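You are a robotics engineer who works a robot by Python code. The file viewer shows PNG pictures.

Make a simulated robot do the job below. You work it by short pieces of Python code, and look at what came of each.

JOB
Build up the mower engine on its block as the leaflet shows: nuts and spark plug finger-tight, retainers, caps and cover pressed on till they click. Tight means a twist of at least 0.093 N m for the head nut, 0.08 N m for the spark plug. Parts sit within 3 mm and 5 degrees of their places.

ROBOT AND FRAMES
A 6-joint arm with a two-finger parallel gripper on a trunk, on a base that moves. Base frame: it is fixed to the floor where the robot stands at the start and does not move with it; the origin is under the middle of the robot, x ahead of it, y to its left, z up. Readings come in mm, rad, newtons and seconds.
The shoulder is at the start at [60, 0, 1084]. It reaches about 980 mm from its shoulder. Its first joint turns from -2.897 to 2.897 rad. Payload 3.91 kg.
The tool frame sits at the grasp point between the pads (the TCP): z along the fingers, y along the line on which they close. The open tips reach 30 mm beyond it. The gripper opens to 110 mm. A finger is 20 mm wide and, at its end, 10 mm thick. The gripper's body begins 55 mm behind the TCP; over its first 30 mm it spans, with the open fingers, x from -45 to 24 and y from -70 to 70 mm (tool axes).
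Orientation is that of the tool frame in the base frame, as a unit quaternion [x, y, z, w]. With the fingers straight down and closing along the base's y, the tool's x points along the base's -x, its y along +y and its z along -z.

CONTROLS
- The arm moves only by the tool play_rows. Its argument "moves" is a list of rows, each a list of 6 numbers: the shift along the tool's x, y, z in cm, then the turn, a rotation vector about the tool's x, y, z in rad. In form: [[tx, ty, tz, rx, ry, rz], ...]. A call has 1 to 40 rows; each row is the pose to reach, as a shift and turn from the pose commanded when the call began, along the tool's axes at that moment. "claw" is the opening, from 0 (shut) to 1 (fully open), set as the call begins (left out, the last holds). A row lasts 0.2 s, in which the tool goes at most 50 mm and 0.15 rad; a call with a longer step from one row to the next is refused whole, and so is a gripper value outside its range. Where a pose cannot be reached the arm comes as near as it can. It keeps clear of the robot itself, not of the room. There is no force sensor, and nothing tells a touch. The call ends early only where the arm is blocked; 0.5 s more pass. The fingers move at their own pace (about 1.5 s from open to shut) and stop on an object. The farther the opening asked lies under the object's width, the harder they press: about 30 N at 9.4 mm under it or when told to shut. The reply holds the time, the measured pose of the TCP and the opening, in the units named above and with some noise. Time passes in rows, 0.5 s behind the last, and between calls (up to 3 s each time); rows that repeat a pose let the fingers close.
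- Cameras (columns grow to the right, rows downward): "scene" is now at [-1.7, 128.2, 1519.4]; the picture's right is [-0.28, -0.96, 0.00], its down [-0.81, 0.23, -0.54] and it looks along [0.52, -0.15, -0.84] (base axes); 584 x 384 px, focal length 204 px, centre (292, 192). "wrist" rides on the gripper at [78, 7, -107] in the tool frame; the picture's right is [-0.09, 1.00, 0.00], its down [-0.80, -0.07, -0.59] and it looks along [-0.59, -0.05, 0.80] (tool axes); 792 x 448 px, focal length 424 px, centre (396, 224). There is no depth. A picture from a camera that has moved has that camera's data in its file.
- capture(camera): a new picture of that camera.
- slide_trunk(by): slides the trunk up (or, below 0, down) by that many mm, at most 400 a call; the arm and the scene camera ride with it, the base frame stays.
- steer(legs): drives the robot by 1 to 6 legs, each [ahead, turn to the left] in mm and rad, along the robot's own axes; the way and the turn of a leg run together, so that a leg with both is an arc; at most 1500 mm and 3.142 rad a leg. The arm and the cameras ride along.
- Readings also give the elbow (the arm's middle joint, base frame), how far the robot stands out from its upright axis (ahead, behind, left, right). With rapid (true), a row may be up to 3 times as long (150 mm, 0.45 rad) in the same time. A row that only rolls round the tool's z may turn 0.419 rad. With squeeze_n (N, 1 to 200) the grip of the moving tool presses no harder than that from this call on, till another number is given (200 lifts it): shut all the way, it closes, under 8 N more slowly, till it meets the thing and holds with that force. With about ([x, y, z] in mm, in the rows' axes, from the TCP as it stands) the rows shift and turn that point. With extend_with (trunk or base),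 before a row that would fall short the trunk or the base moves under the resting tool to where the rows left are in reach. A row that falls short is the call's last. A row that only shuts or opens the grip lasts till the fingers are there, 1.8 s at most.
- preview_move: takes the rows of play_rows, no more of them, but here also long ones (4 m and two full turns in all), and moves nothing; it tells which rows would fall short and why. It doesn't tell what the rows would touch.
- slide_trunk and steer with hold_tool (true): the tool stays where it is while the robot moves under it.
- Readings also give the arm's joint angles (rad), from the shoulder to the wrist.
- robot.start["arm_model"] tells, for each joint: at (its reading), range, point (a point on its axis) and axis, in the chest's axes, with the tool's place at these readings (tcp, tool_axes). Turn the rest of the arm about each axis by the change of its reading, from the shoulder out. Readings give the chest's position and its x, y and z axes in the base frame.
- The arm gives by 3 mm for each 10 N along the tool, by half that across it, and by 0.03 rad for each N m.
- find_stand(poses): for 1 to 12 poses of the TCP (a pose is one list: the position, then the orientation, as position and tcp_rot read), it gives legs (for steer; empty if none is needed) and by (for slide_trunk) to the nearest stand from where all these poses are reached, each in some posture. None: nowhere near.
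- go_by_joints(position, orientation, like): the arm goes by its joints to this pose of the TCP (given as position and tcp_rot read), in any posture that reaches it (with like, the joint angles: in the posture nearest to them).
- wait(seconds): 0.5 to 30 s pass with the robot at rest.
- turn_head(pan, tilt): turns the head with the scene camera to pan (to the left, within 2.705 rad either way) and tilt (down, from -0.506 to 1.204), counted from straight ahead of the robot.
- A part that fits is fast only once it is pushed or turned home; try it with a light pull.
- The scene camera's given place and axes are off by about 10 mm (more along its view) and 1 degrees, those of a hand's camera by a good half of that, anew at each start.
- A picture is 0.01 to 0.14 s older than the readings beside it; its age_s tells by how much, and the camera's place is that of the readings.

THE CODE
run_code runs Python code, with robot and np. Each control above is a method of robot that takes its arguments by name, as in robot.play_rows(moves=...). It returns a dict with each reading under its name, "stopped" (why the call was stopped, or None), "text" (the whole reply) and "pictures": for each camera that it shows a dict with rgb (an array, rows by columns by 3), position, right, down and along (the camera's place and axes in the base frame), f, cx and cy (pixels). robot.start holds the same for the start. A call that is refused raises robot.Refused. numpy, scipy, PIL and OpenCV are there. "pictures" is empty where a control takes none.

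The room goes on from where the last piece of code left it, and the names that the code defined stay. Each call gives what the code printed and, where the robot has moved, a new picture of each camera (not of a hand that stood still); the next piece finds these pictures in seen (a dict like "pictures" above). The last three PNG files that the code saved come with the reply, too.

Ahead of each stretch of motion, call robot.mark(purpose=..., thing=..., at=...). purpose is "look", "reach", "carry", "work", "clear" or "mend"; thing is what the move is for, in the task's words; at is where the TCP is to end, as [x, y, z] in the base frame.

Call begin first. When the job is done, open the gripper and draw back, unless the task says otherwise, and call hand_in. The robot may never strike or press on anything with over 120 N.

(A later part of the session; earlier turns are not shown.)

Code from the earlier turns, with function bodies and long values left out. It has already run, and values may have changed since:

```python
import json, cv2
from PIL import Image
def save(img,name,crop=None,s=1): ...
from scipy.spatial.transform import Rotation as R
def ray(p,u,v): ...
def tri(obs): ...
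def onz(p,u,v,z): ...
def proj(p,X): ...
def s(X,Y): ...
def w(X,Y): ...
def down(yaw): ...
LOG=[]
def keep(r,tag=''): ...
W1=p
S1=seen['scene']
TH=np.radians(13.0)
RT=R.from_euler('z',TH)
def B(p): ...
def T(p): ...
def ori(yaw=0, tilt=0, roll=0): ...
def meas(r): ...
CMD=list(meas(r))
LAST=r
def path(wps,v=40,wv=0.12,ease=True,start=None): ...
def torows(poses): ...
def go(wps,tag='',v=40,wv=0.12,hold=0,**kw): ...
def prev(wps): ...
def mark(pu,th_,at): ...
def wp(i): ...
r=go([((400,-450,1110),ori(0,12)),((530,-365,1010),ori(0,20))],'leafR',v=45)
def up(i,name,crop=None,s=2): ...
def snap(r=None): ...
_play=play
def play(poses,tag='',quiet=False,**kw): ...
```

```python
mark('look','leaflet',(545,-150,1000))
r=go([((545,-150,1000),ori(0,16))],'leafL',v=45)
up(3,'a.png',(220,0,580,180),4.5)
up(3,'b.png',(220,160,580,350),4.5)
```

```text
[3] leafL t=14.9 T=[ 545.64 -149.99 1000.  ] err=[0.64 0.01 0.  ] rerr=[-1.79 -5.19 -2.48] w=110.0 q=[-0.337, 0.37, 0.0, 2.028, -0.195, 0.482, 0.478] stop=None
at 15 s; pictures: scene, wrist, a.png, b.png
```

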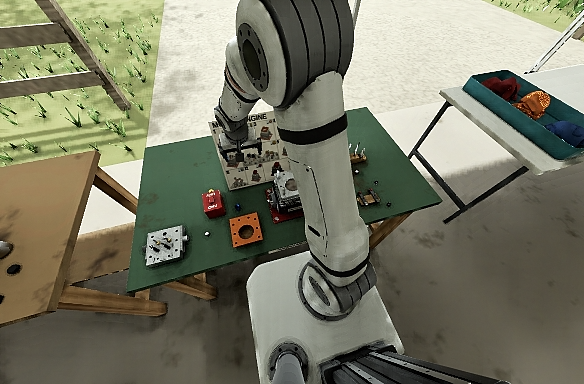

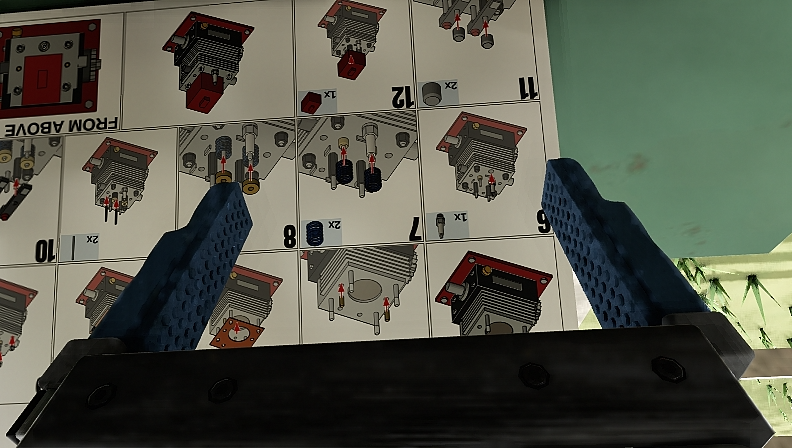

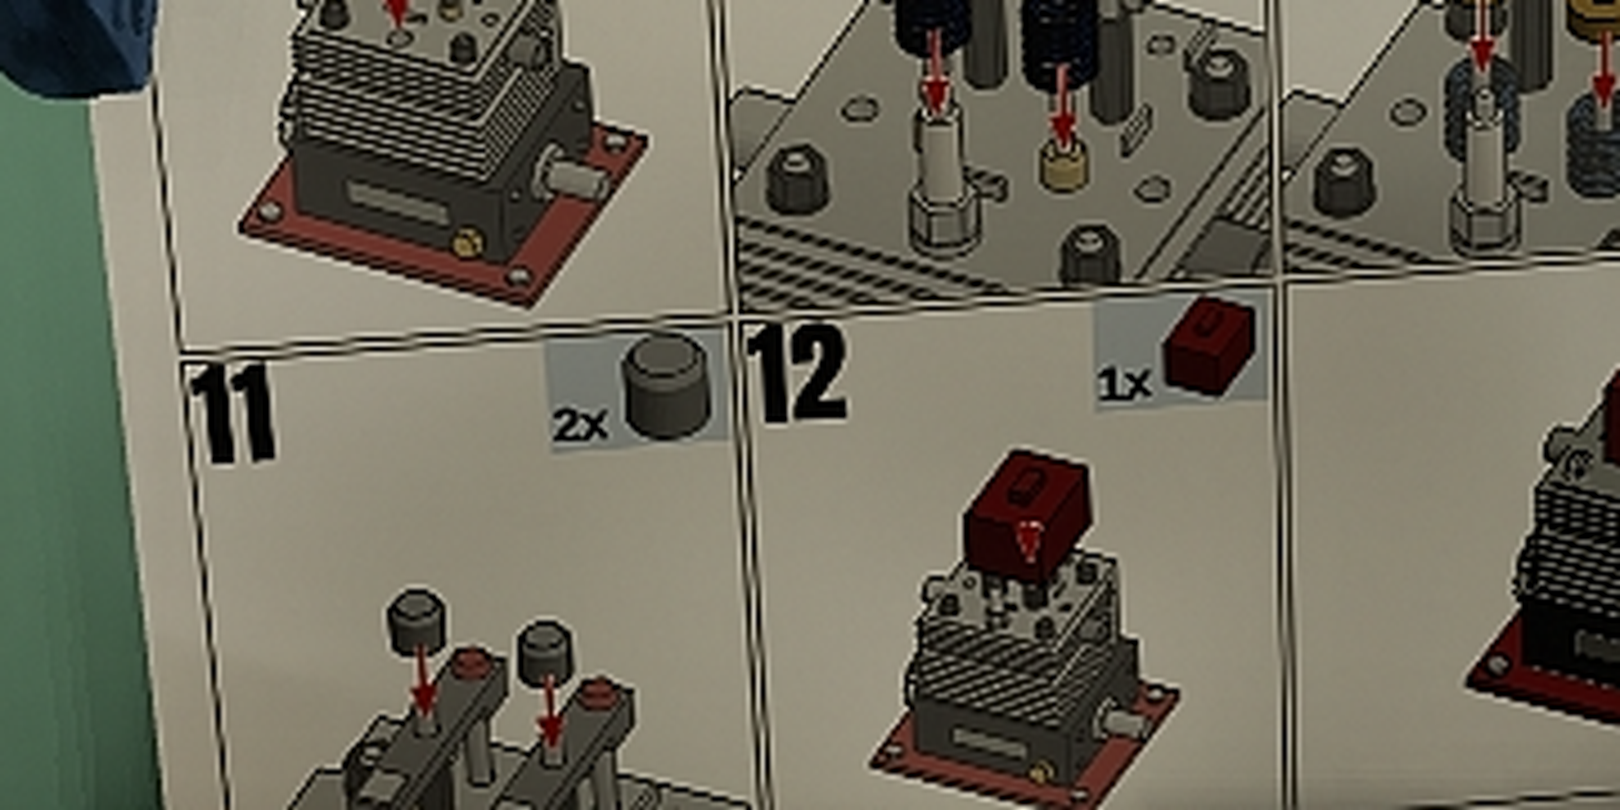

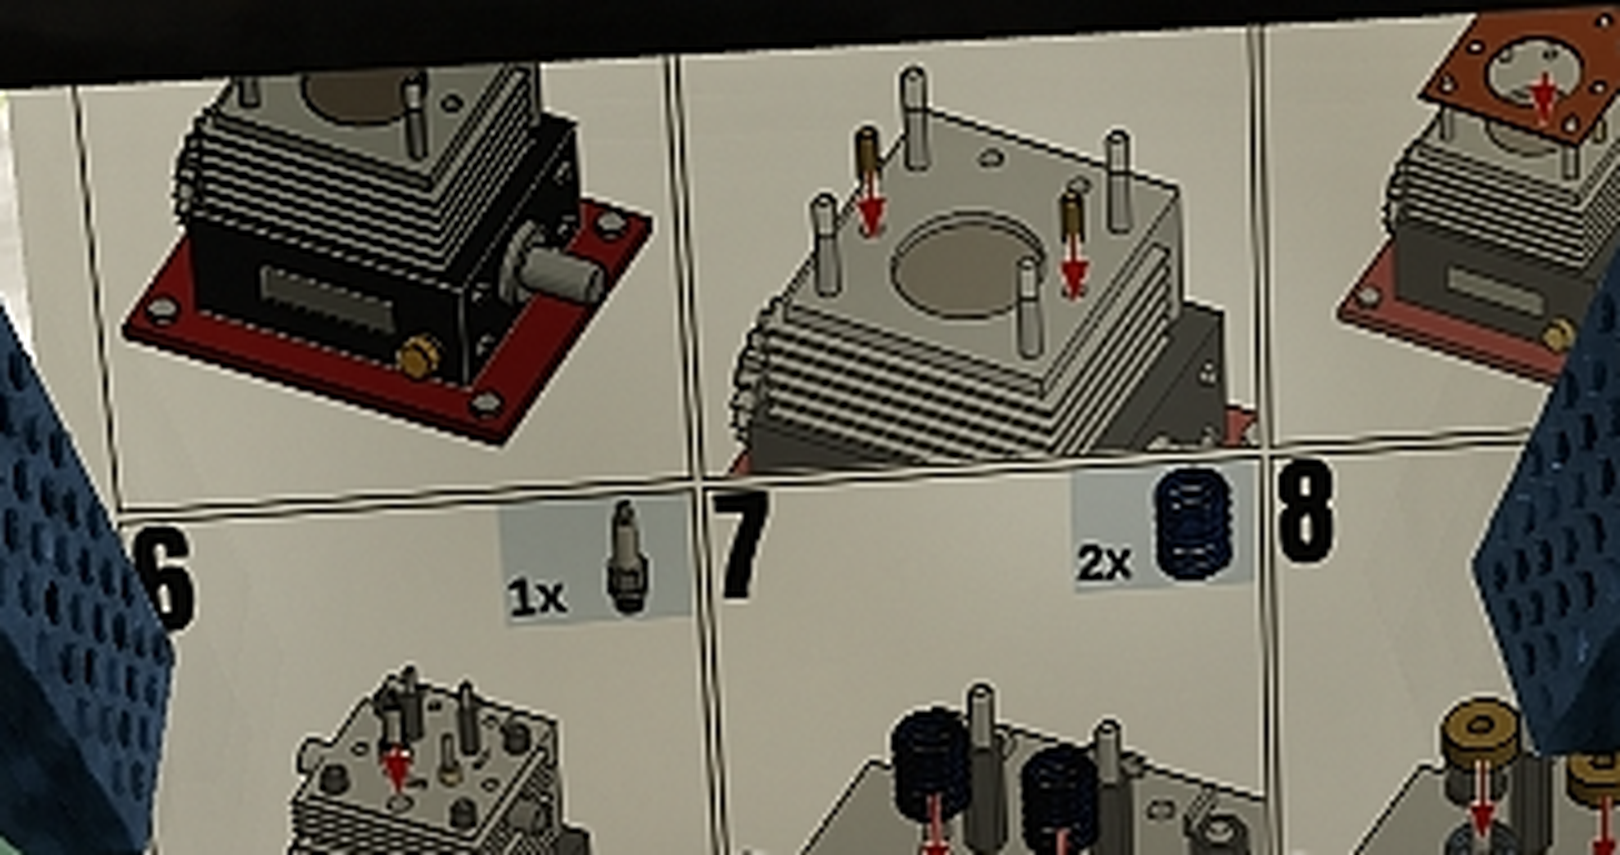

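```python
def w1(X,Y): return (W1,380+X/3.5,50+Y/3.5)
for n,a,b in [('dowel hole R',w(1110,561),w1(1270,640)),('rod hole R',w(1160,611),w1(1287,762)),('stud FR top',w(1131,570),w1(1430,628)),('stud BR top',w(1136,655),w1(1318,830)),('dowel L top',w(849,641),w1(513,788)),('dowel R top',w(803,650),w1(421,792))]:
    x,e=tri([a,b]);print(n,T(x),e)
# nominal mount from logged data
Ms=[]
for i in range(4):
    p,Q=meas(LOG[i][1]);c=wp(i)
    Rc=R.from_matrix(np.stack([c['right'],c['down'],c['along']],1))
    print(Q.inv().apply(c['position']-p),np.round((Q.inv()*Rc).as_rotvec(),4), LOG[i][1]['tcp_rot'])
```

```text
dowel hole R [ 437.15 -354.55  901.87] [1.48, 1.48]
rod hole R [ 492.57 -328.67  900.49] [1.36, 1.36]
stud FR top [ 400.23 -353.03  944.97] [1.12, 1.12]
stud BR top [ 474.22 -355.52  945.18] [3.05, 3.05]
dowel L top [ 579.   -550.21  795.33] [1.92, 1.92]
dowel R top [ 576.52 -589.83  796.19] [1.7, 1.7]
[  78.8    6.3 -106.7] [-0.48 -0.53  1.6 ] [0.0, 1.0, 0.0, 0.0]
[  77.17    6.05 -106.64] [-0.48 -0.53  1.6 ] [-0.102, 0.995, -0.001, -0.001]
[  79.53    7.61 -108.3 ] [-0.48 -0.53  1.59] [-0.109, 0.979, 0.02, 0.172]
[  77.29    7.65 -105.44] [-0.48 -0.53  1.6 ] [-0.111, 0.984, 0.015, 0.141]
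at 15 s; pictures: none, as the robot has not moved
```

```python
def campose(c):
    return np.array(c['position'],float),R.from_matrix(np.stack([c['right'],c['down'],c['along']],1))
MR0=R.from_quat([0,1,0,0]).inv()*campose(wp(0))[1]
MT0=np.array([78.2,6.8,-106.8])
def toolfromcam(c):
    p,Rc=campose(c);Q=Rc*MR0.inv();return p-Q.apply(MT0),Q
def lookpose(X,dist,yaw,tilt,px=(396,165)):
    Q=ori(yaw,tilt);Rc=Q*MR0
    d=Rc.apply([(px[0]-396)/423.6,(px[1]-224)/423.6,1]);d/=np.linalg.norm(d)
    return T(B(X)-d*dist-Q.apply(MT0)),Q
DECK=np.array([442,-305,901.])
vA=lookpose(DECK,235,-40,0);vB=lookpose(DECK,225,0,-20);vC=lookpose(DECK,235,45,0)
print(vA[0],vB[0],vC[0])
prev([vA,vB,vC])
mark('look','engine block',vA[0])
r=go([vA],'deckA',v=45)
up(4,'a.png',(200,20,600,340),3.5)
for i in (2,3,4):
    p,Q=toolfromcam(wp(i));c=LOG[i][1]['cmd'];print(T(p-c[0]),T((Q*c[1].inv()).as_rotvec())*1000)
```

```text
[ 418.16 -281.19 1000.69] [ 446.02 -302.5   996.28] [ 416.21 -326.68 1000.69]
every row is in reach
[4] deckA t=16.9 T=[ 420.23 -282.47  999.6 ] err=[ 2.07 -1.28 -1.09] rerr=[5.37 1.8  0.69] w=110.0 q=[-0.042, 0.175, 0.0, 2.295, 0.009, 0.674, 0.709] stop=None
[-0.01 -0.35  0.6 ] [-2.81  1.92 -3.24]
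[ 1.95  0.81 -1.  ] [-2.92 -5.65 -2.05]
[ 1.59 -1.14  0.44] [4.05 2.51 1.8 ]
at 17 s; pictures: scene, wrist, a.png
```

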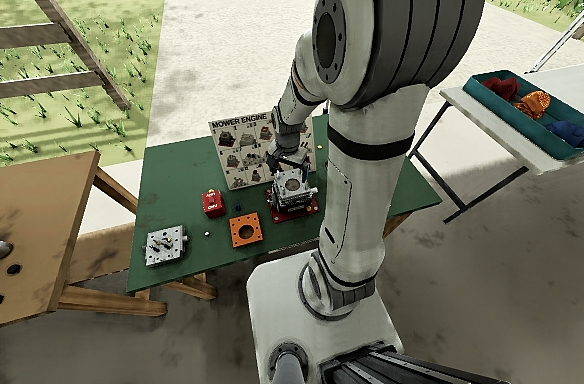

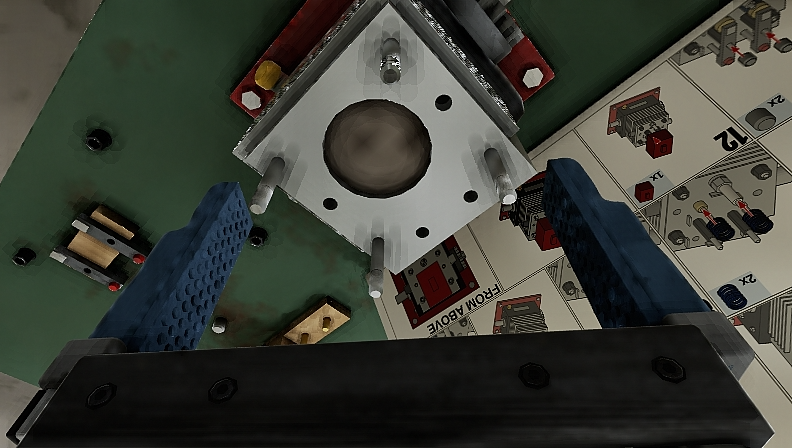

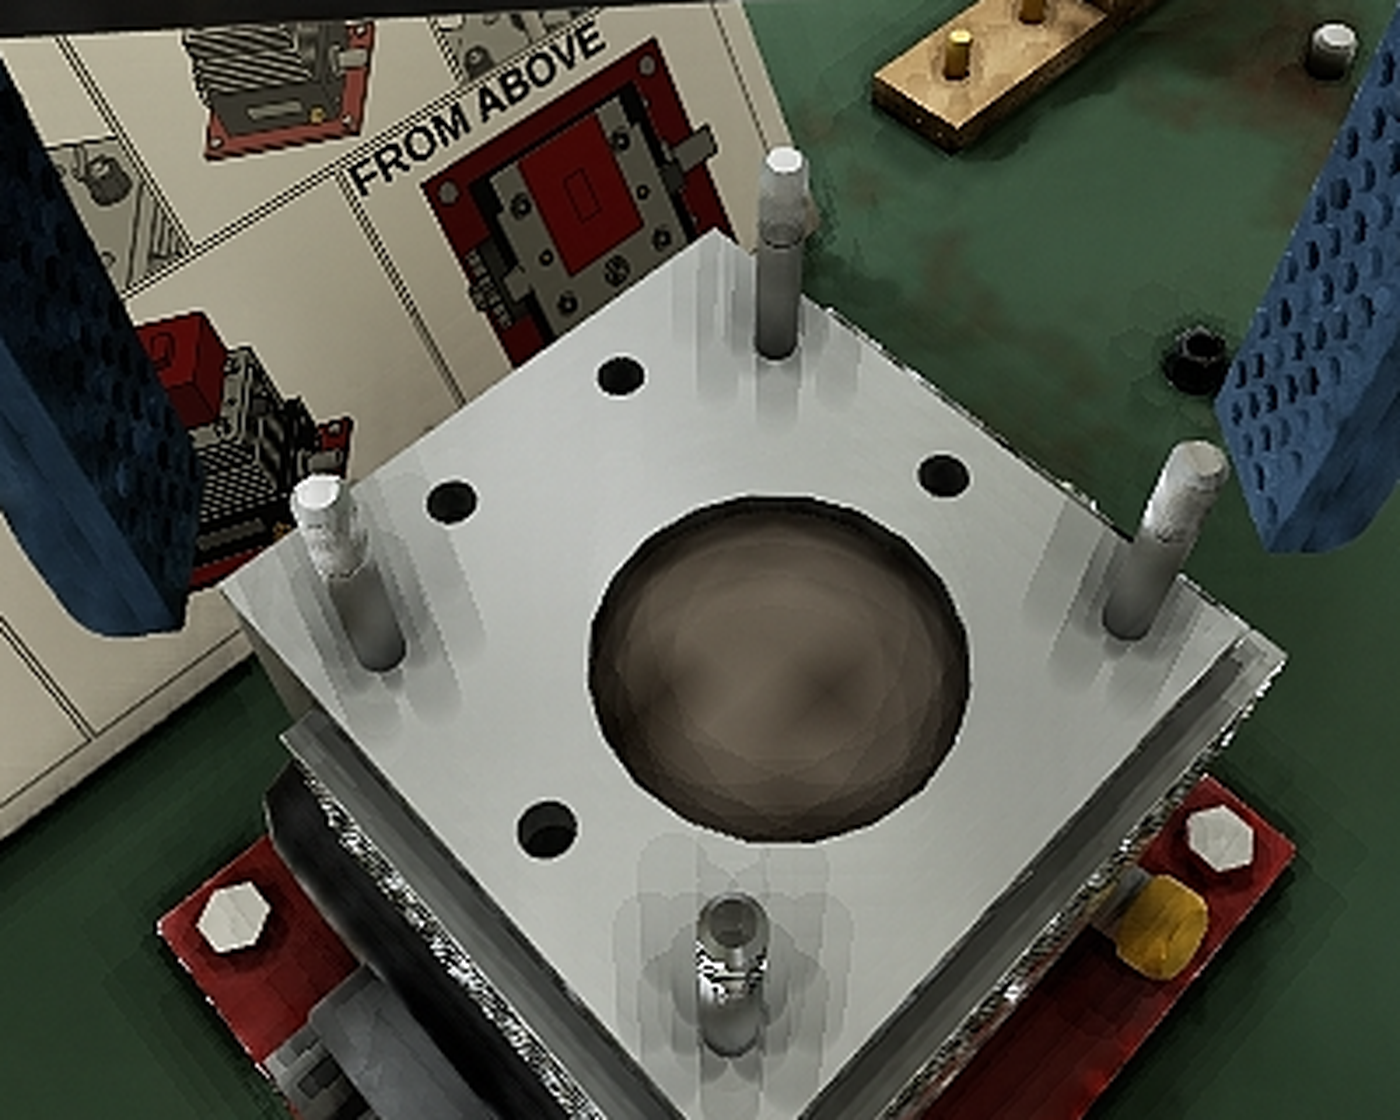

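```python
for k in range(4):
    r=robot.wait(seconds=0.5);c=robot.capture(camera='wrist')['pictures']['wrist']
    p,Q=meas(r);pc,Qc=toolfromcam(c)
    print(T(p-CMD[0]),T((Q*CMD[1].inv()).as_rotvec())*1000,'|',T(pc-CMD[0]),T((Qc*CMD[1].inv()).as_rotvec())*1000,r['joint angles'],r['chest position'],r['robot x, y, heading'],r['width'])
    d=c['rgb'].astype(float)-wp(4)['rgb'];print(np.abs(d).mean(), cv2.phaseCorrelate(c['rgb'][20:260,260:530,1].astype(float),wp(4)['rgb'][20:260,260:530,1].astype(float)))
```

```text
[ 1.9  -1.13 -0.99] [2.68 0.9  3.1 ] | [ 1.4  -0.98  0.52] [2.34 2.79 3.35] [-0.044, 0.175, 0.0, 2.293, 0.005, 0.674, 0.71] [58.4, -283.9, 1083.5] [55.9, -281.5, 0.205] 110.0
5.138556322150072 ((-0.21710190640416727, -0.0410664100344178), 0.9239235235382842)
[ 2.02 -1.06 -0.99] [2.68 0.9  3.1 ] | [ 1.5  -1.01  0.42] [2.28 2.83 3.41] [-0.044, 0.175, 0.0, 2.293, 0.005, 0.674, 0.71] [58.4, -283.9, 1083.5] [55.9, -281.5, 0.205] 110.0
5.060163577741703 ((-0.039043747745267865, -0.029985552596713205), 0.9317937898540676)
[ 1.99 -1.16 -0.99] [2.68 0.9  3.1 ] | [ 1.51 -1.    0.43] [2.31 2.72 3.36] [-0.044, 0.175, 0.0, 2.293, 0.005, 0.674, 0.71] [58.4, -283.9, 1083.5] [55.9, -281.5, 0.205] 110.0
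7.002042373136123 ((-0.07706999964071315, -0.02363142138685248), 0.9241155538143446)
[ 2.02 -1.06 -0.99] [2.68 0.9  3.1 ] | [ 1.51 -1.    0.43] [2.31 2.72 3.36] [-0.044, 0.175, 0.0, 2.293, 0.005, 0.674, 0.71] [58.4, -283.9, 1083.5] [55.9, -281.5, 0.205] 110.0
5.531509289321789 ((-0.05076819357387308, -0.03250570585527157), 0.9364687680152951)
at 19 s; pictures: scene, wrist
```

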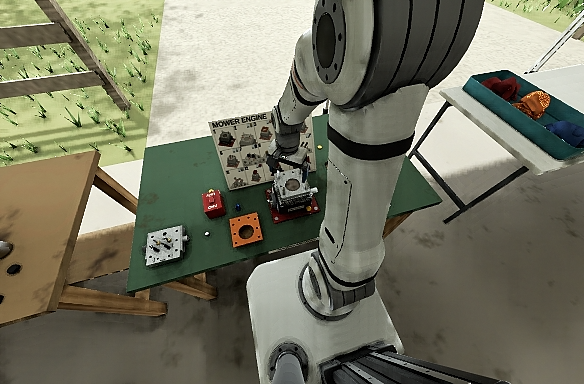

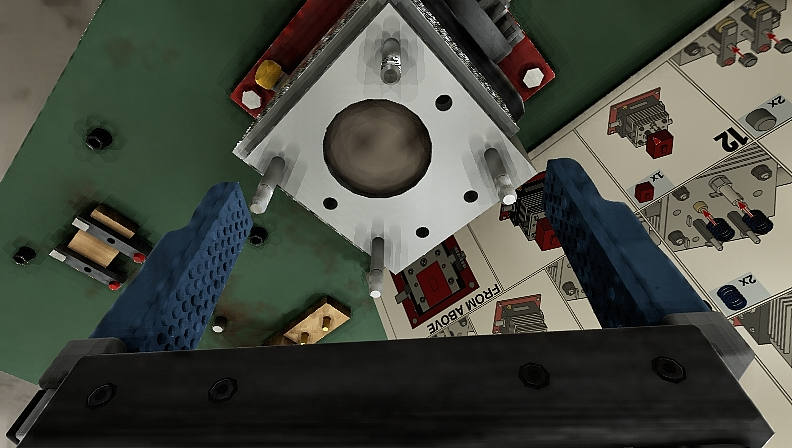

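```python
LOG[4][1].update({k:r[k] for k in ('position','tcp_rot','joint angles')});LOG[4][1]['pictures']['wrist']=c
mark('look','engine block',vB[0])
r=go([vB],'deckB',v=45,hold=1)
mark('look','engine block',vC[0])
r=go([vC],'deckC',v=45,hold=1)
up(5,'a.png',(200,0,600,320),3.5)
up(6,'b.png',(200,0,600,320),3.5)
```

```text
[5] deckB t=21.0 T=[ 446.1  -303.32  996.1 ] err=[ 0.08 -0.82 -0.18] rerr=[ 2.59 -1.53 -3.57] w=110.0 q=[0.005, 0.394, 0.0, 2.014, -0.009, 1.082, -0.021] stop=None
[6] deckC t=23.4 T=[ 416.98 -328.11 1000.6 ] err=[ 0.77 -1.43 -0.09] rerr=[-4.95  2.74  2.68] w=110.0 q=[0.077, 0.175, 0.0, 2.295, -0.005, 0.672, -0.885] stop=None
at 23 s; pictures: scene, wrist, a.png, b.png
```

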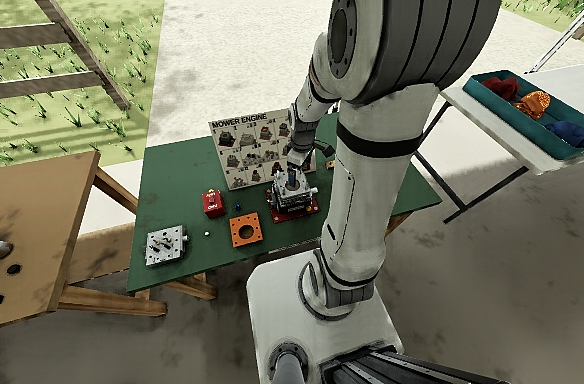

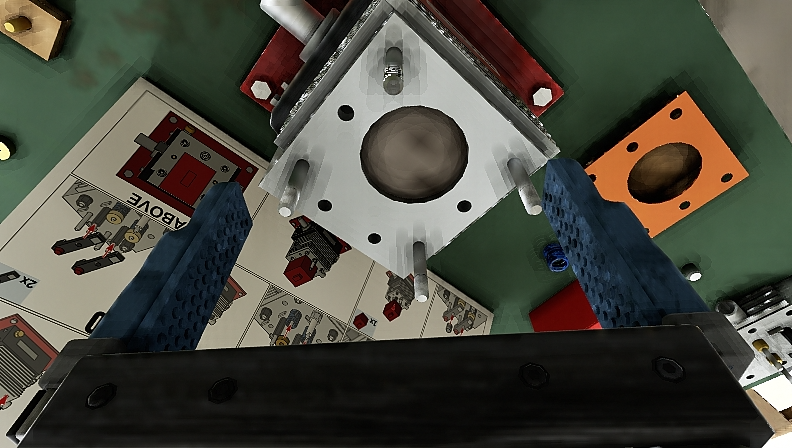

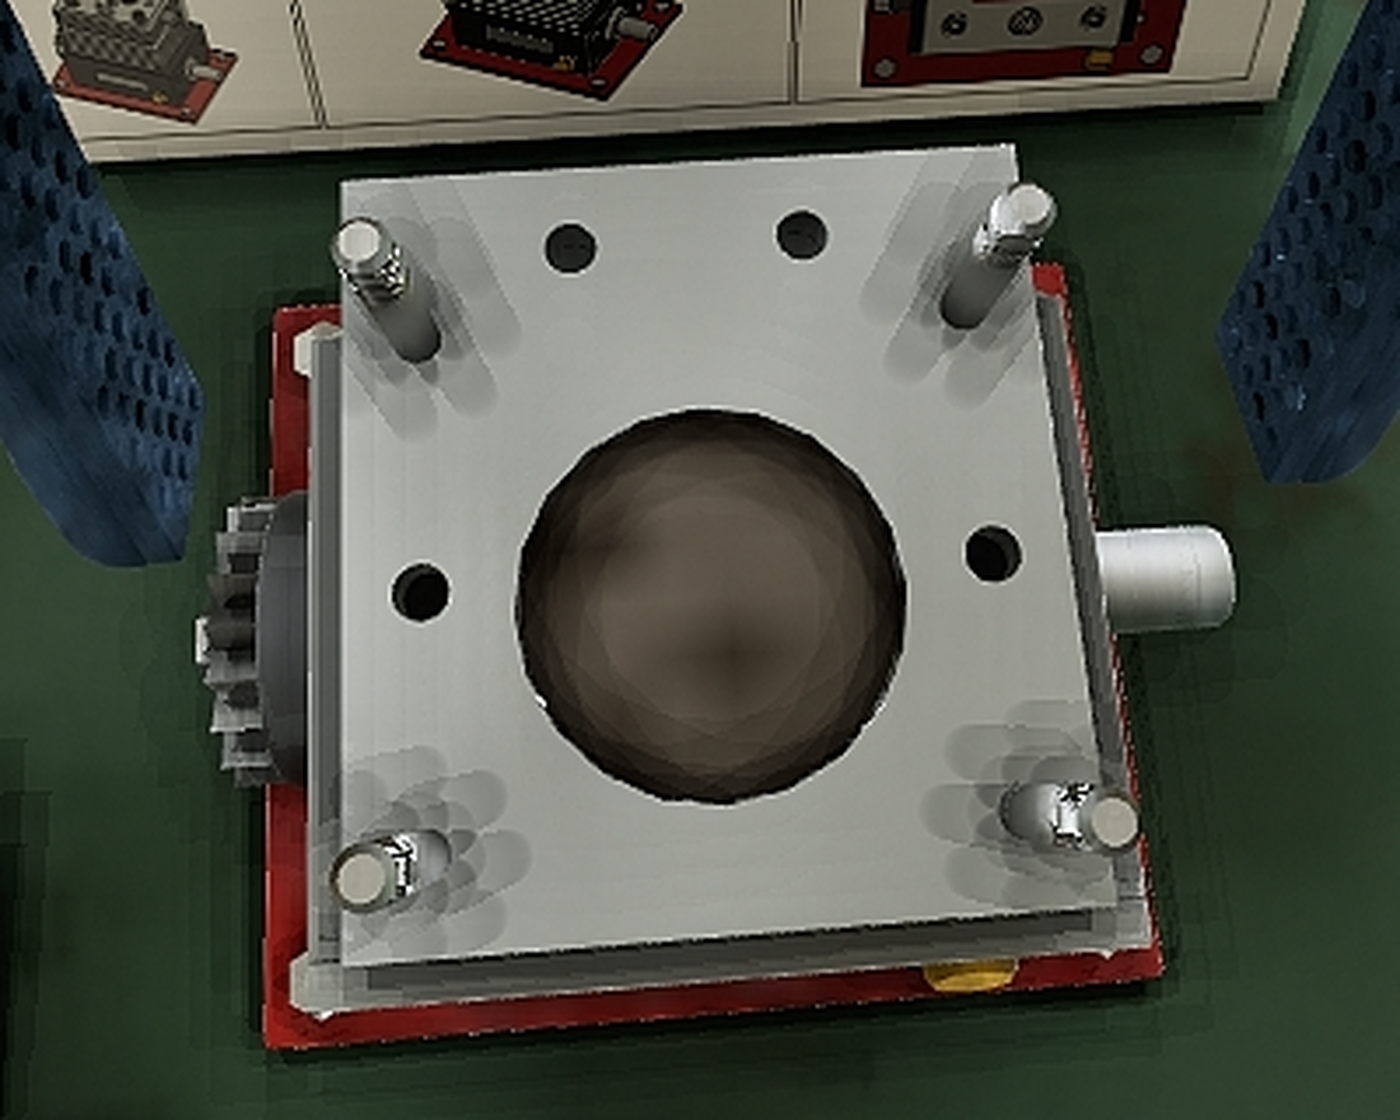

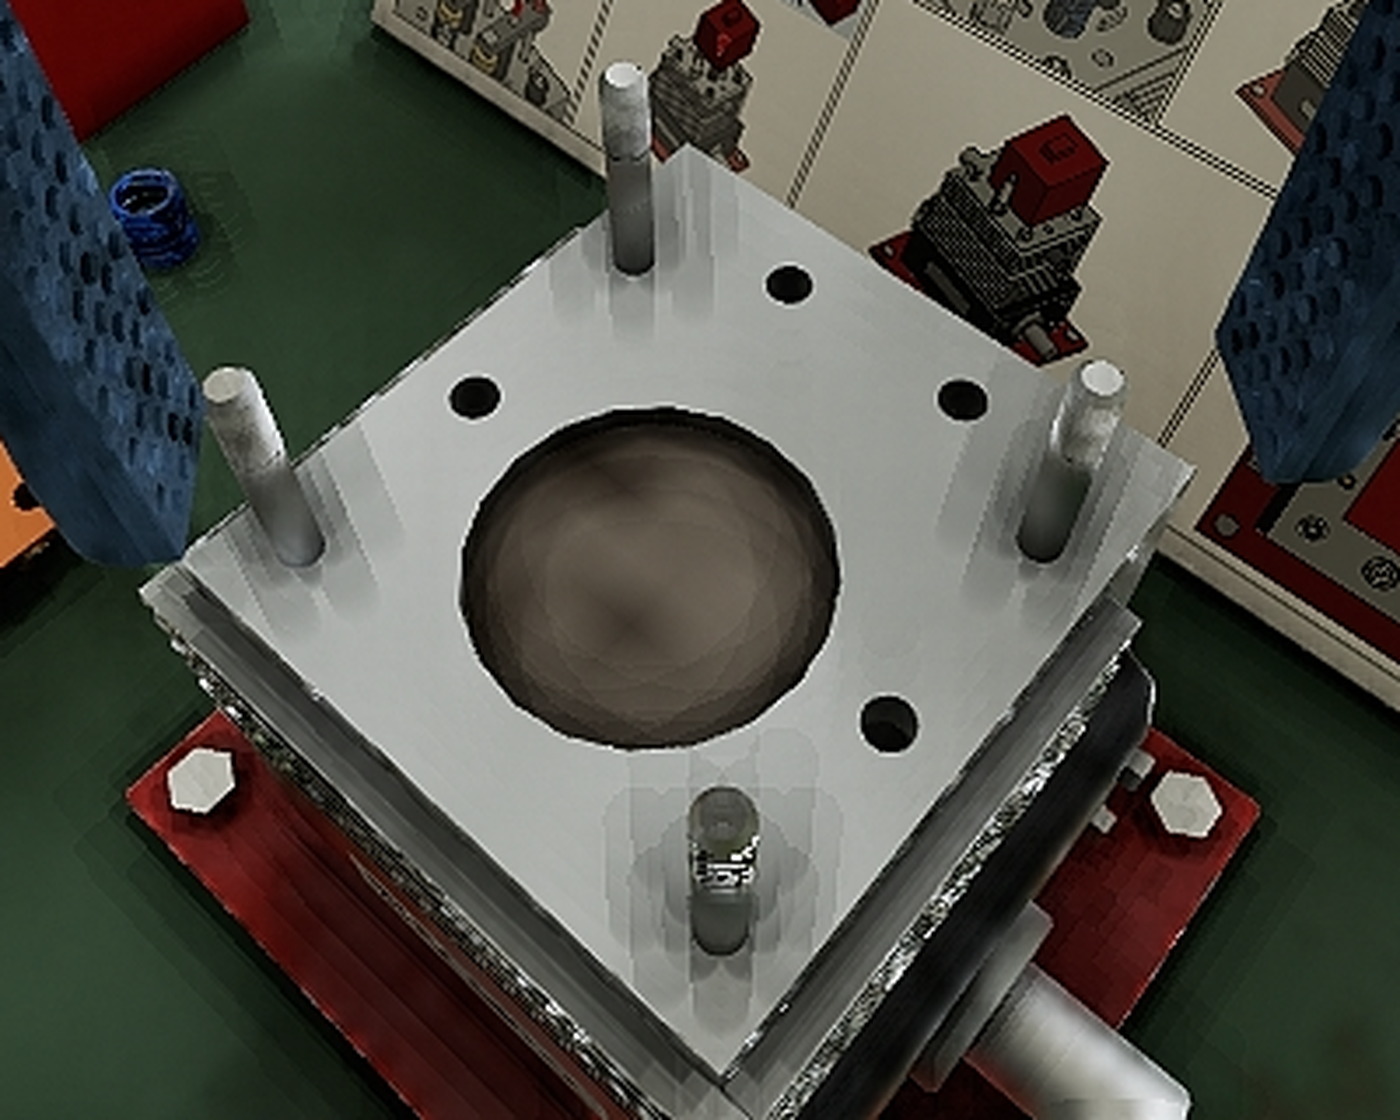

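```python
from scipy.optimize import least_squares
from scipy.ndimage import map_coordinates, gaussian_filter
F=423.6
def gray(i):
    img=(wp(i) if isinstance(i,(int,np.integer)) else i)['rgb'].astype(float);return img@[.299,.587,.114]
def U(crop,s_):
    return lambda X,Y:np.array([crop[2]-X/s_,crop[3]-Y/s_])
def blob(g,c,rad,sign=-1,n=48,it=2):
    # sub-pixel ellipse centre of a dark (sign -1) or bright blob; edge coordinates
    c=np.array(c,float)
    for _ in range(it):
        pts=[]
        for a in np.linspace(0,2*np.pi,n,endpoint=False):
            rr=np.arange(rad*.55,rad*1.45,.1);x=c[0]+rr*np.cos(a);y=c[1]+rr*np.sin(a)
            v=map_coordinates(g,[y-.5,x-.5],order=1);d=-sign*np.gradient(gaussian_filter(v,5));k=np.argmax(d)
            pts.append((x[k],y[k]))
        pts=np.array(pts,np.float32)
        for __ in range(3):
            (cx,cy),(A,Bb),an=cv2.fitEllipse(pts);t=np.radians(an)
            q=(pts-[cx,cy])@np.array([[np.cos(t),-np.sin(t)],[np.sin(t),np.cos(t)]]);e=np.abs(np.hypot(q[:,0]/A*2,q[:,1]/Bb*2)-1)*rad
            ok=e<max(.35,np.percentile(e,80))
            if ok.sum()>10: pts=pts[ok]
        c=np.array([cx,cy])
    return c,(A,Bb)
OBS=[] # (view,name,px,sigma)
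def ob(i,n,px,sg=.4): OBS.append((i,n,np.array(px,float),sg))
u4=U((200,20,600,340),3.5);u5=U((200,0,600,320),3.5);u6=u5
for i,u,d in [(4,u4,dict(dL=(547,829),dR=(944,476),pL=(451,502),pR=(620,376))),(5,u5,dict(dL=(420,592),dR=(993,553),pL=(570,248),pR=(802,234))),(6,u6,dict(dL=(475,397),dR=(889,723),pL=(789,284),pR=(962,400)))]:
    for n,x in d.items():
        c,ax=blob(gray(i),u(*x),7.2);print(i,n,c,c-u(*x),np.round(ax,1));ob(i,n,c,.15)
for i,u,d in [(4,u4,dict(sFL=(733,923),sFR=(1202,462),sBL=(319,492),sBR=(785,160),cBL=(220,583),cBR=(716,229),bFR=(1220,839),bBL=(234,917))),
 (5,u5,dict(sFL=(362,878),sFR=(1115,822),sBL=(359,243),sBR=(1031,206),cBL=(341,183),cBR=(1015,144),cFL=(341,965),cFR=(1114,905))),
 (6,u6,dict(sFL=(228,382),sFR=(722,820),sBL=(622,76),sBR=(1102,378),cBL=(684,146),cBR=(1197,468),cFR=(722,1074),bFL=(201,780),bBR=(1186,805)))]:
    for n,x in d.items(): ob(i,n,u(*x),.5)
# leaflet matches
sift=cv2.SIFT_create(nfeatures=4000)
def fingermask():
    m=np.full((448,792),255,np.uint8)
    cv2.fillPoly(m,[np.array([(0,448),(0,370),(60,330),(150,225),(205,175),(245,175),(260,225),(210,345),(595,322),(535,205),(540,150),(580,150),(640,200),(792,340),(792,448)])],0)
    return m
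FM=fingermask()
def feats(i):
    g=cv2.resize(np.clip(gray(i),0,255).astype(np.uint8),None,fx=2,fy=2,interpolation=cv2.INTER_CUBIC)
    k,d=sift.detectAndCompute(g,cv2.resize(FM,None,fx=2,fy=2));return (np.array([x.pt for x in k])+.5)/2,d
FT={i:feats(i) for i in range(7)}
bf=cv2.BFMatcher()
for a in range(7):
    for b in range(a+1,7):
        m=[x for x,y in bf.knnMatch(FT[a][1],FT[b][1],k=2) if x.distance<.7*y.distance]
        if len(m)<10: continue
        pa=FT[a][0][[x.queryIdx for x in m]];pb=FT[b][0][[x.trainIdx for x in m]]
        H,inl=cv2.findHomography(pa,pb,cv2.RANSAC,.8);print(a,b,len(m),inl.sum())
```

```text
4 dL [443.82 102.98] [ 0.11 -0.17] [16.1 17.4]
4 dR [330.35 203.63] [ 0.07 -0.37] [12.1 14.6]
4 pL [470.89 196.53] [-0.25 -0.04] [11.8 14.6]
4 pR [422.54 232.43] [-0.32 -0.14] [10.8 13.3]
5 dL [479.85 150.63] [-0.15 -0.23] [15.9 16.7]
5 dR [316.17 161.7 ] [-0.11 -0.3 ] [15.5 16.4]
5 pL [437.05 248.94] [-0.1 -0.2] [14.1 14.6]
5 pR [370.84 252.72] [-0.02 -0.42] [13.7 14.5]
6 dL [464.3  206.37] [ 0.02 -0.2 ] [11.6 14.5]
6 dR [345.93 113.08] [-0.07 -0.35] [15.8 17. ]
6 pL [374.46 238.56] [-0.11 -0.3 ] [10.7 13.1]
6 pR [324.88 205.54] [-0.26 -0.17] [11.4 14.5]
0 1 46 2
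0 2 32 8
0 3 36 5
0 4 28 7
0 5 44 9
0 6 44 8
1 2 20 7
1 3 27 9
1 4 17 3
1 5 21 4
1 6 24 6
2 3 530 271
2 4 173 104
2 5 39 11
2 6 132 66
3 4 189 115
3 5 46 15
3 6 101 33
4 5 66 18
4 6 74 13
5 6 70 15
at 23 s; pictures: none, as the robot has not moved
```

```python
AM=robot.start['arm_model']
def fk(r):
    q=np.array(r['joint angles'])-np.array(AM['at'])
    Rr=R.identity();t=np.zeros(3)
    for k in range(7):
        ax=np.array(AM['axis'][k]);
        if np.linalg.norm(ax)<.5: continue
        ax=ax/np.linalg.norm(ax);pt=np.array(AM['point'][k]);Rk=R.from_rotvec(ax*q[k])
        t=t+Rr.apply(pt-Rk.apply(pt));Rr=Rr*Rk
    p=Rr.apply(AM['tcp'])+t;Q=Rr*R.from_matrix(np.array(AM['tool_axes']).T)
    C=R.from_matrix(np.array(r['chest axes']).T)
    return C.apply(p)+r['chest position'],C*Q
def src(i,kind):
    r=LOG[i][1]
    if kind=='cmd': p,Q=r.get('cmd',meas(r))
    if kind=='tcp': p,Q=meas(r)
    if kind=='cam': p,Q=toolfromcam(wp(i))
    if kind=='fk': p,Q=fk(r)
    return T(p),RT.inv()*Q
PAIRS=[]
for a,b in [(2,3),(2,4),(2,6),(3,4),(3,6)]:
    m=[x for x,y in bf.knnMatch(FT[a][1],FT[b][1],k=2) if x.distance<.7*y.distance]
    pa=FT[a][0][[x.queryIdx for x in m]];pb=FT[b][0][[x.trainIdx for x in m]]
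    H,inl=cv2.findHomography(pa,pb,cv2.RANSAC,.8);inl=inl.ravel()>0
    PAIRS.append((a,b,pa[inl],pb[inl]))
def cproj(C,X,f=F):
    Y=C[1].inv().apply(np.asarray(X,float)-C[0]);return Y[...,:2]/Y[...,2:]*f+[396,224]
def cray(C,px,f=F):
    px=np.asarray(px,float);d=np.concatenate([(px-[396,224])/f,np.ones(px.shape[:-1]+(1,))],-1);return C[1].apply(d)
def conz(C,px,z):
    d=cray(C,px);return C[0]+d*((z-C[0][2])/d[...,2:])
def ctri(obs):
    A=np.zeros((3,3));b=np.zeros(3)
    for C,px in obs:
        d=cray(C,px);d/=np.linalg.norm(d);M=np.eye(3)-np.outer(d,d);A+=M;b+=M@C[0]
    x=np.linalg.solve(A,b);return x,[np.round(cproj(C,x)-px,1).tolist() for C,px in obs]
def BA(views,kind,sp=.7,sr=.003,freef=False,verbose=True):
    base={i:src(i,kind) for i in views}
    obs=[o for o in OBS if o[0] in views]
    names=[n for n in dict.fromkeys(o[1] for o in obs) if sum(o[1]==n for o in obs)>1];obs=[o for o in obs if o[1] in names]
    C0={i:(base[i][0]+base[i][1].apply(MT0),base[i][1]*MR0) for i in views}
    X0=[ctri([(C0[o[0]],o[2]) for o in obs if o[1]==n])[0] for n in names]
    nv=len(views)
    x0=np.r_[np.zeros(7),[575,.5,0],np.zeros(6*nv),np.ravel(X0)]
    byv={i:([names.index(o[1]) for o in obs if o[0]==i],np.array([o[2] for o in obs if o[0]==i]),np.array([o[3] for o in obs if o[0]==i])) for i in views}
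    def unpack(x):
        mt=MT0+x[:3];mr=MR0*R.from_rotvec(x[3:6]/1000);f=F+x[6];C={};TL={}
        for k,i in enumerate(views):
            d=x[10+6*k:16+6*k];p=base[i][0]+d[:3];Q=R.from_rotvec(d[3:]/1000)*base[i][1];TL[i]=(p,Q);C[i]=(p+Q.apply(mt),Q*mr)
        return mt,mr,f,C,TL,x[10+6*nv:].reshape(-1,3)
    def res(x,parts=False):
        mt,mr,f,C,TL,X=unpack(x);r1=[];r2=[]
        for i in views:
            if len(byv[i][0]): r1.append(((cproj(C[i],X[byv[i][0]],f)-byv[i][1])/byv[i][2][:,None]).ravel())
        n=np.array([1,-x[9],-x[8]]);d0=n@[x[7],-260,760]
        for a,b,pa,pb in PAIRS:
            if a in C and b in C:
                d=cray(C[a],pa,f);Y=C[a][0]+d*((d0-n@C[a][0])/(d@n))[:,None];r2.append(((cproj(C[b],Y,f)-pb)/.5).ravel())
        pr=x[10:10+6*nv].reshape(-1,6)/np.r_[[sp]*3,[sr*1000]*3]
        out=[np.concatenate(r1),np.concatenate(r2),pr.ravel(),np.r_[x[:3]/4,x[3:6]/8,x[6]/(5 if freef else .01)]]
        return out if parts else np.concatenate(out)
    o=least_squares(res,x0,x_scale='jac');x=o.x;mt,mr,f,C,TL,X=unpack(x)
    cov=np.linalg.inv(o.jac.T@o.jac)
    if verbose:
        print(kind,'chi2',[f"{(a**2).sum():.1f}/{len(a)}" for a in res(x,True)],'mount',x[:7],'+-',np.sqrt(np.diag(cov))[:7],'plane',x[7:10])
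        print(x[10:10+6*nv].reshape(-1,6))
    return dict(mt=mt,mr=mr,f=f,C=C,TL=TL,X=dict(zip(names,X)),x=x)
for kind in ('cmd','tcp','cam','fk'):
    ba=BA([2,3,4,5,6],kind)
ba=BA([2,3,4,5,6],'cam',freef=True)
for n,x in ba['X'].items():print(n,x)
```

```text
cmd chi2 ['15.5/64', '198.7/1178', '10.2/30', '3.3/7'] mount [ 4.46  2.07  2.72  6.49  0.51 -6.51 -0.  ] +- [0.8  0.79 1.37 2.75 2.64 2.79 0.01] plane [558.43   0.58   0.01]
[[ 0.06  0.05 -0.06  0.41  1.96 -2.61]
 [ 0.02  0.01 -0.41 -2.31 -4.15 -3.02]
 [ 0.09 -0.14  0.29  3.04  0.72  4.22]
 [-0.17  0.03  0.33 -0.17 -0.58 -1.7 ]
 [ 0.01  0.06 -0.15 -0.06  1.1   2.99]]
tcp chi2 ['16.0/64', '198.1/1178', '7.0/30', '2.8/7'] mount [ 4.75  0.91  1.28  2.31  2.12 -8.48 -0.  ] +- [0.81 0.79 1.37 2.75 2.63 2.78 0.01] plane [560.4    0.58   0.01]
[[-0.12  0.28  0.04 -0.65  0.27  1.73]
 [ 0.5  -0.29 -0.68 -0.05 -0.   -1.09]
 [-0.24  0.06  0.82  2.83 -0.29  0.54]
 [ 0.16 -0.13  0.31 -2.17  0.36  1.07]
 [-0.3   0.08 -0.49  1.51 -1.62 -0.5 ]]
cam chi2 ['15.9/64', '197.9/1178', '6.9/30', '3.0/7'] mount [ 5.5   0.84  3.03  4.22 -0.24 -3.75 -0.  ] +- [0.81 0.79 1.37 2.74 2.63 2.78 0.01] plane [562.05   0.58   0.01]
[[ 0.67 -0.66 -0.54  0.03 -0.4  -0.17]
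 [-0.53 -0.29  0.34 -2.37  0.77 -1.62]
 [ 0.01  0.13 -0.28  0.57 -1.14  0.99]
 [ 0.01  0.6   0.53  0.15 -0.44 -1.16]
 [-0.16  0.22 -0.04 -0.02  1.03  1.49]]
fk chi2 ['15.8/64', '197.7/1178', '2.6/30', '2.8/7'] mount [ 4.84  1.46  2.11  3.31  1.53 -6.7  -0.  ] +- [0.81 0.79 1.37 2.75 2.63 2.78 0.01] plane [561.83   0.58   0.01]
[[-0.07  0.35 -0.35  0.4   1.12  1.05]
 [ 0.48 -0.26 -0.05 -0.47 -1.25  0.45]
 [-0.21  0.13  0.24  1.24  0.03 -0.46]
 [ 0.07 -0.16  0.   -1.39 -0.22  0.42]
 [-0.27 -0.05  0.15  0.   -0.47 -0.04]]
cam chi2 ['15.8/64', '197.8/1178', '7.0/30', '3.0/7'] mount [ 5.41  0.83  3.16  4.29 -0.23 -3.74 -0.18] +- [0.88 0.79 1.46 2.76 2.63 2.78 0.69] plane [562.07   0.58   0.01]
[[ 0.68 -0.67 -0.55  0.05 -0.33 -0.15]
 [-0.53 -0.29  0.34 -2.37  0.79 -1.61]
 [ 0.01  0.13 -0.28  0.57 -1.16  0.99]
 [ 0.01  0.61  0.53  0.15 -0.5  -1.16]
 [-0.16  0.23 -0.04 -0.04  1.    1.46]]
dL [ 432.42 -259.97  893.54]
dR [ 431.4  -348.21  893.69]
pL [ 486.28 -285.64  893.58]
pR [ 485.83 -323.75  893.64]
sFL [ 394.56 -259.58  939.72]
sFR [ 393.21 -347.8   939.2 ]
sBL [ 472.33 -260.43  939.71]
sBR [ 471.27 -348.61  940.12]
cBL [ 499.97 -248.97  894.16]
cBR [ 499.43 -360.96  893.94]
cFR [ 379.5  -359.35  892.83]
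at 23 s; pictures: none, as the robot has not moved
```

```python
_src=src
def src(i,kind):
    if kind=='mix': return _src(i,'cmd')[0],_src(i,'fk')[1]
    return _src(i,kind)
ba=BA([2,3,4,5,6],'mix',sp=.3,sr=.0015)
for n,x in ba['X'].items():print(n,x)
for i in range(2,7):
    a=_src(i,'cmd');b=_src(i,'fk');print(i,b[0]-a[0],(b[1]*a[1].inv()).as_rotvec()*1000,LOG[i][1]['chest position'],LOG[i][1]['chest axes'])
def grid(i,name,crop,s_=10,gam=1.,pts=None,step=10):
    img=(wp(i) if isinstance(i,(int,np.integer)) else i)['rgb']
    x0,y0,x1,y1=[int(round(c)) for c in crop];x0=max(x0,0);y0=max(y0,0);x1=min(x1,img.shape[1]);y1=min(y1,img.shape[0])
    im=(255*(img[y0:y1,x0:x1]/255.)**gam).astype(np.uint8)
    im=cv2.resize(im,None,fx=s_,fy=s_,interpolation=cv2.INTER_CUBIC)
    if pts is not None:
        for k,pl in enumerate(pts):
            pl=np.atleast_2d(pl);col=[(255,0,0),(0,255,0),(0,160,255),(255,255,0),(255,0,255)][k%5]
            for p_ in pl:
                q=((p_-[x0,y0])*s_-.5)
                if np.all(np.abs(q)<1e4): cv2.circle(im,(int(q[0]*16),int(q[1]*16)),(2 if len(pl)>8 else 3)*16-8,col,-1,cv2.LINE_AA,4)
    for x in range((x0//step+1)*step,x1,step):
        X=int((x-x0)*s_);cv2.line(im,(X,0),(X,8),(255,255,0),1);cv2.putText(im,str(x),(X-14,22),0,.45,(255,255,0),1,cv2.LINE_AA)
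    for y in range((y0//step+1)*step,y1,step):
        Y=int((y-y0)*s_);cv2.line(im,(0,Y),(8,Y),(255,255,0),1);cv2.putText(im,str(y),(10,Y+4),0,.45,(255,255,0),1,cv2.LINE_AA)
    if name: Image.fromarray(im).save(name)
    return im
a=grid(3,None,(190,160,270,260),10,.6);b=grid(3,None,(525,140,605,240),10,.6)
Image.fromarray(np.hstack([a,b])).save('a.png')
```

```text
mix chi2 ['15.8/64', '198.8/1178', '5.0/30', '2.9/7'] mount [ 4.79  2.08  2.9   3.94  1.06 -5.16 -0.  ] +- [0.44 0.37 0.68 1.52 1.39 1.4  0.01] plane [559.28   0.58   0.01]
[[-0.12 -0.01  0.04  0.1   1.16  0.65]
 [ 0.06  0.07 -0.21 -0.57 -0.81  0.22]
 [ 0.09 -0.09  0.16  1.05  0.06 -0.7 ]
 [-0.09 -0.06  0.21 -0.57 -0.04  0.3 ]
 [ 0.06  0.09 -0.2   0.65 -0.73 -0.18]]
dL [ 432.03 -258.11  895.38]
dR [ 431.19 -345.74  895.35]
pL [ 485.55 -283.51  895.42]
pR [ 485.19 -321.35  895.42]
sFL [ 394.4  -257.84  941.21]
sFR [ 393.22 -345.44  940.51]
sBL [ 471.62 -258.56  941.26]
sBR [ 470.74 -346.12  941.52]
cBL [ 499.07 -247.09  896.06]
cBR [ 498.77 -358.29  895.65]
cFR [ 379.65 -356.89  894.33]
2 [ 1.94 -1.86 -0.02] [-0.77 -0.18 -3.73] [58.5, -283.9, 1083.5] [[0.9793, 0.2022, -0.0001], [-0.2022, 0.9793, 0.0], [0.0001, 0.0, 1.0]]
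3 [ 1.17 -0.45 -0.79] [-2.7  -4.29 -3.54] [58.5, -283.9, 1083.5] [[0.9793, 0.2022, -0.0002], [-0.2022, 0.9793, 0.0], [0.0002, 0.0, 1.0]]
4 [ 2.11 -1.65 -0.47] [3.13 0.66 4.99] [58.7, -283.9, 1083.5] [[0.9793, 0.2022, -0.0003], [-0.2022, 0.9793, 0.0], [0.0003, 0.0, 1.0]]
5 [ 1.09 -1.38 -0.  ] [ 1.11 -0.58 -1.83] [58.5, -283.9, 1083.5] [[0.9793, 0.2022, -0.0001], [-0.2022, 0.9793, 0.0], [0.0001, 0.0, 1.0]]
6 [ 1.44 -1.82 -0.87] [-3.09  0.63  3.28] [58.4, -283.9, 1083.5] [[0.9793, 0.2022, 0.0], [-0.2022, 0.9793, 0.0], [0.0, 0.0, 1.0]]
at 23 s; pictures: a.png
```

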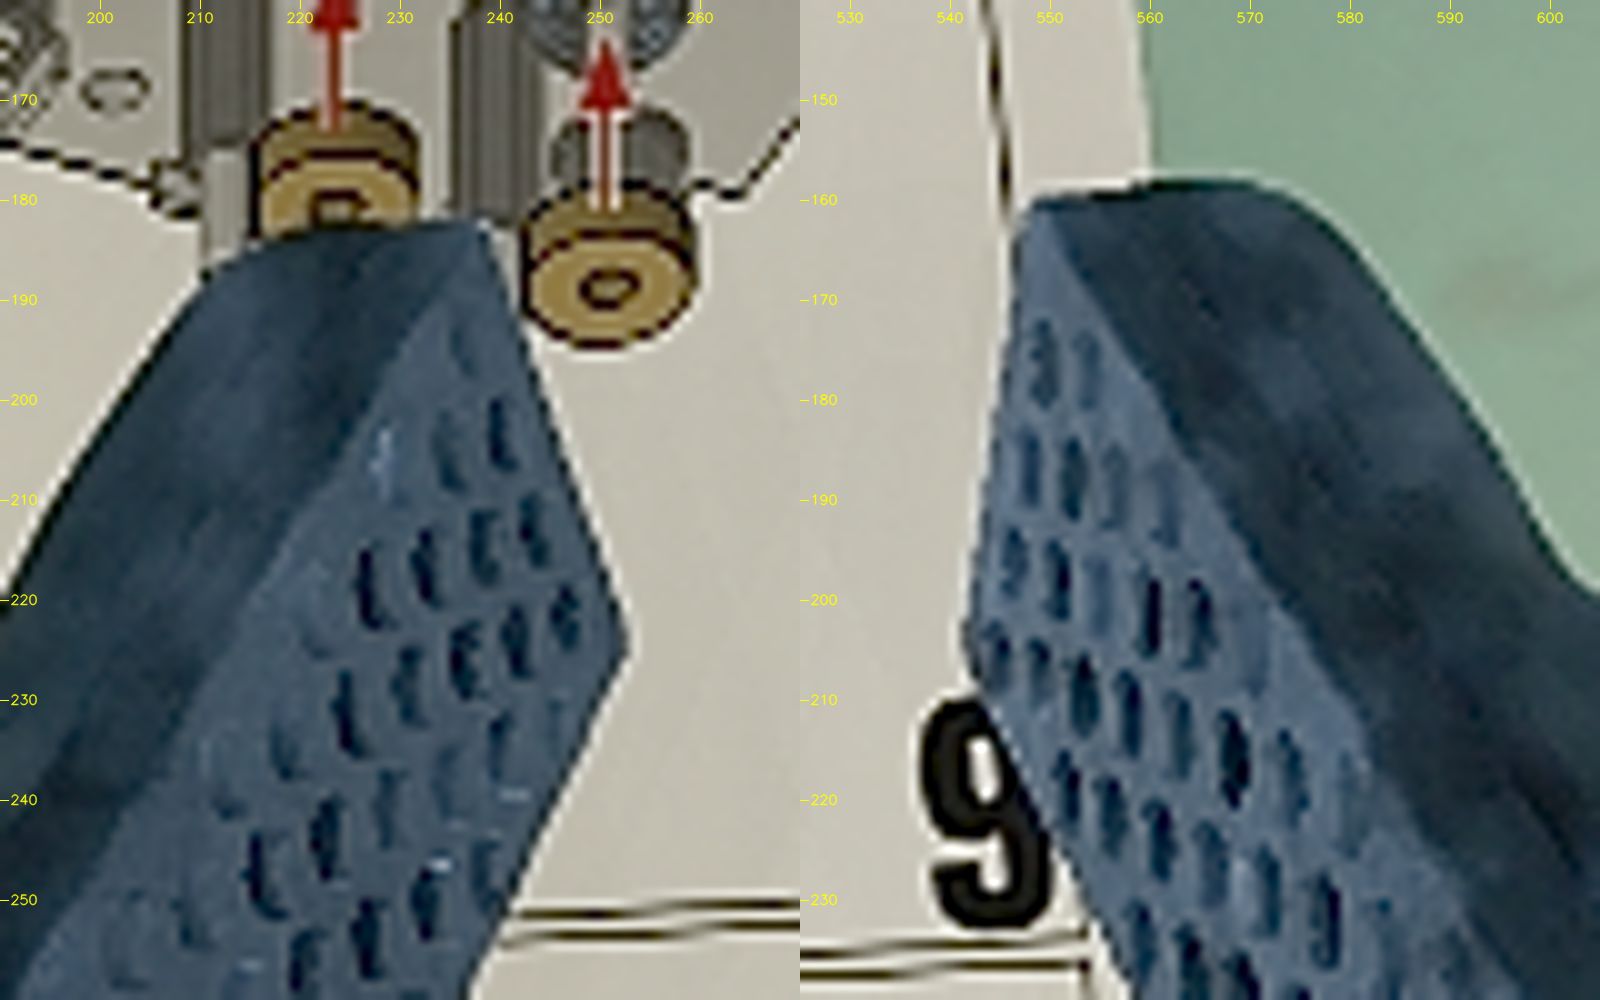

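```python
def ony(C,px,y):
    d=cray(C,px);return C[0]+d*(y-C[0][1])/d[1]
for nm,M in (('nominal',(MT0,MR0)),('fit',(ba['mt'],ba['mr']))):
    print(nm)
    for px,y in [((238.3,181.6),-55),((547.0,159.8),55),((253.2,224.3),-55),((541.0,204.2),55),((237,260),-55),((558.3,240),55),((192,259),-55),((605,238),55)]:
        print(px,ony(M,px,y))
```

```text
nominal
(238.3, 181.6) [  7.  -55.   21.8]
(547.0, 159.8) [ 1.2  55.   30.34]
(253.2, 224.3) [-11.48 -55.    21.46]
(541.0, 204.2) [-18.13  55.    30.24]
(237, 260) [-11.49 -55.     1.18]
(558.3, 240) [-18.45  55.     8.35]
(192, 259) [  7.45 -55.   -19.87]
(605, 238) [  5.23  55.   -20.36]
fit
(238.3, 181.6) [  9.51 -55.    29.44]
(547.0, 159.8) [10.25 55.   27.4 ]
(253.2, 224.3) [ -9.76 -55.    29.36]
(541.0, 204.2) [-8.03 55.   27.13]
(237, 260) [ -9.91 -55.     8.4 ]
(558.3, 240) [-8.34 55.    6.18]
(192, 259) [  9.71 -55.   -13.6 ]
(605, 238) [ 14.    55.   -21.14]
at 23 s; pictures: none, as the robot has not moved
```

```python
mark('reach','dowel pin',(520,-560,920))
r=go([((465,-450,1000),ori(30)),((520,-560,920),ori(15))],'rack1',v=45,hold=1)
grid(7,'a.png',(200,100,560,340),4.5,.7,step=20);
```

```text
[7] rack1 t=25.8 T=[ 520.44 -561.46  919.3 ] err=[ 0.44 -1.46 -0.7 ] rerr=[ 0.03 -2.   -2.13] w=110.0 q=[0.503, 0.646, 0.0, 1.787, 0.003, 0.707, -0.785] stop=None
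at 26 s; pictures: scene, wrist, a.png
```

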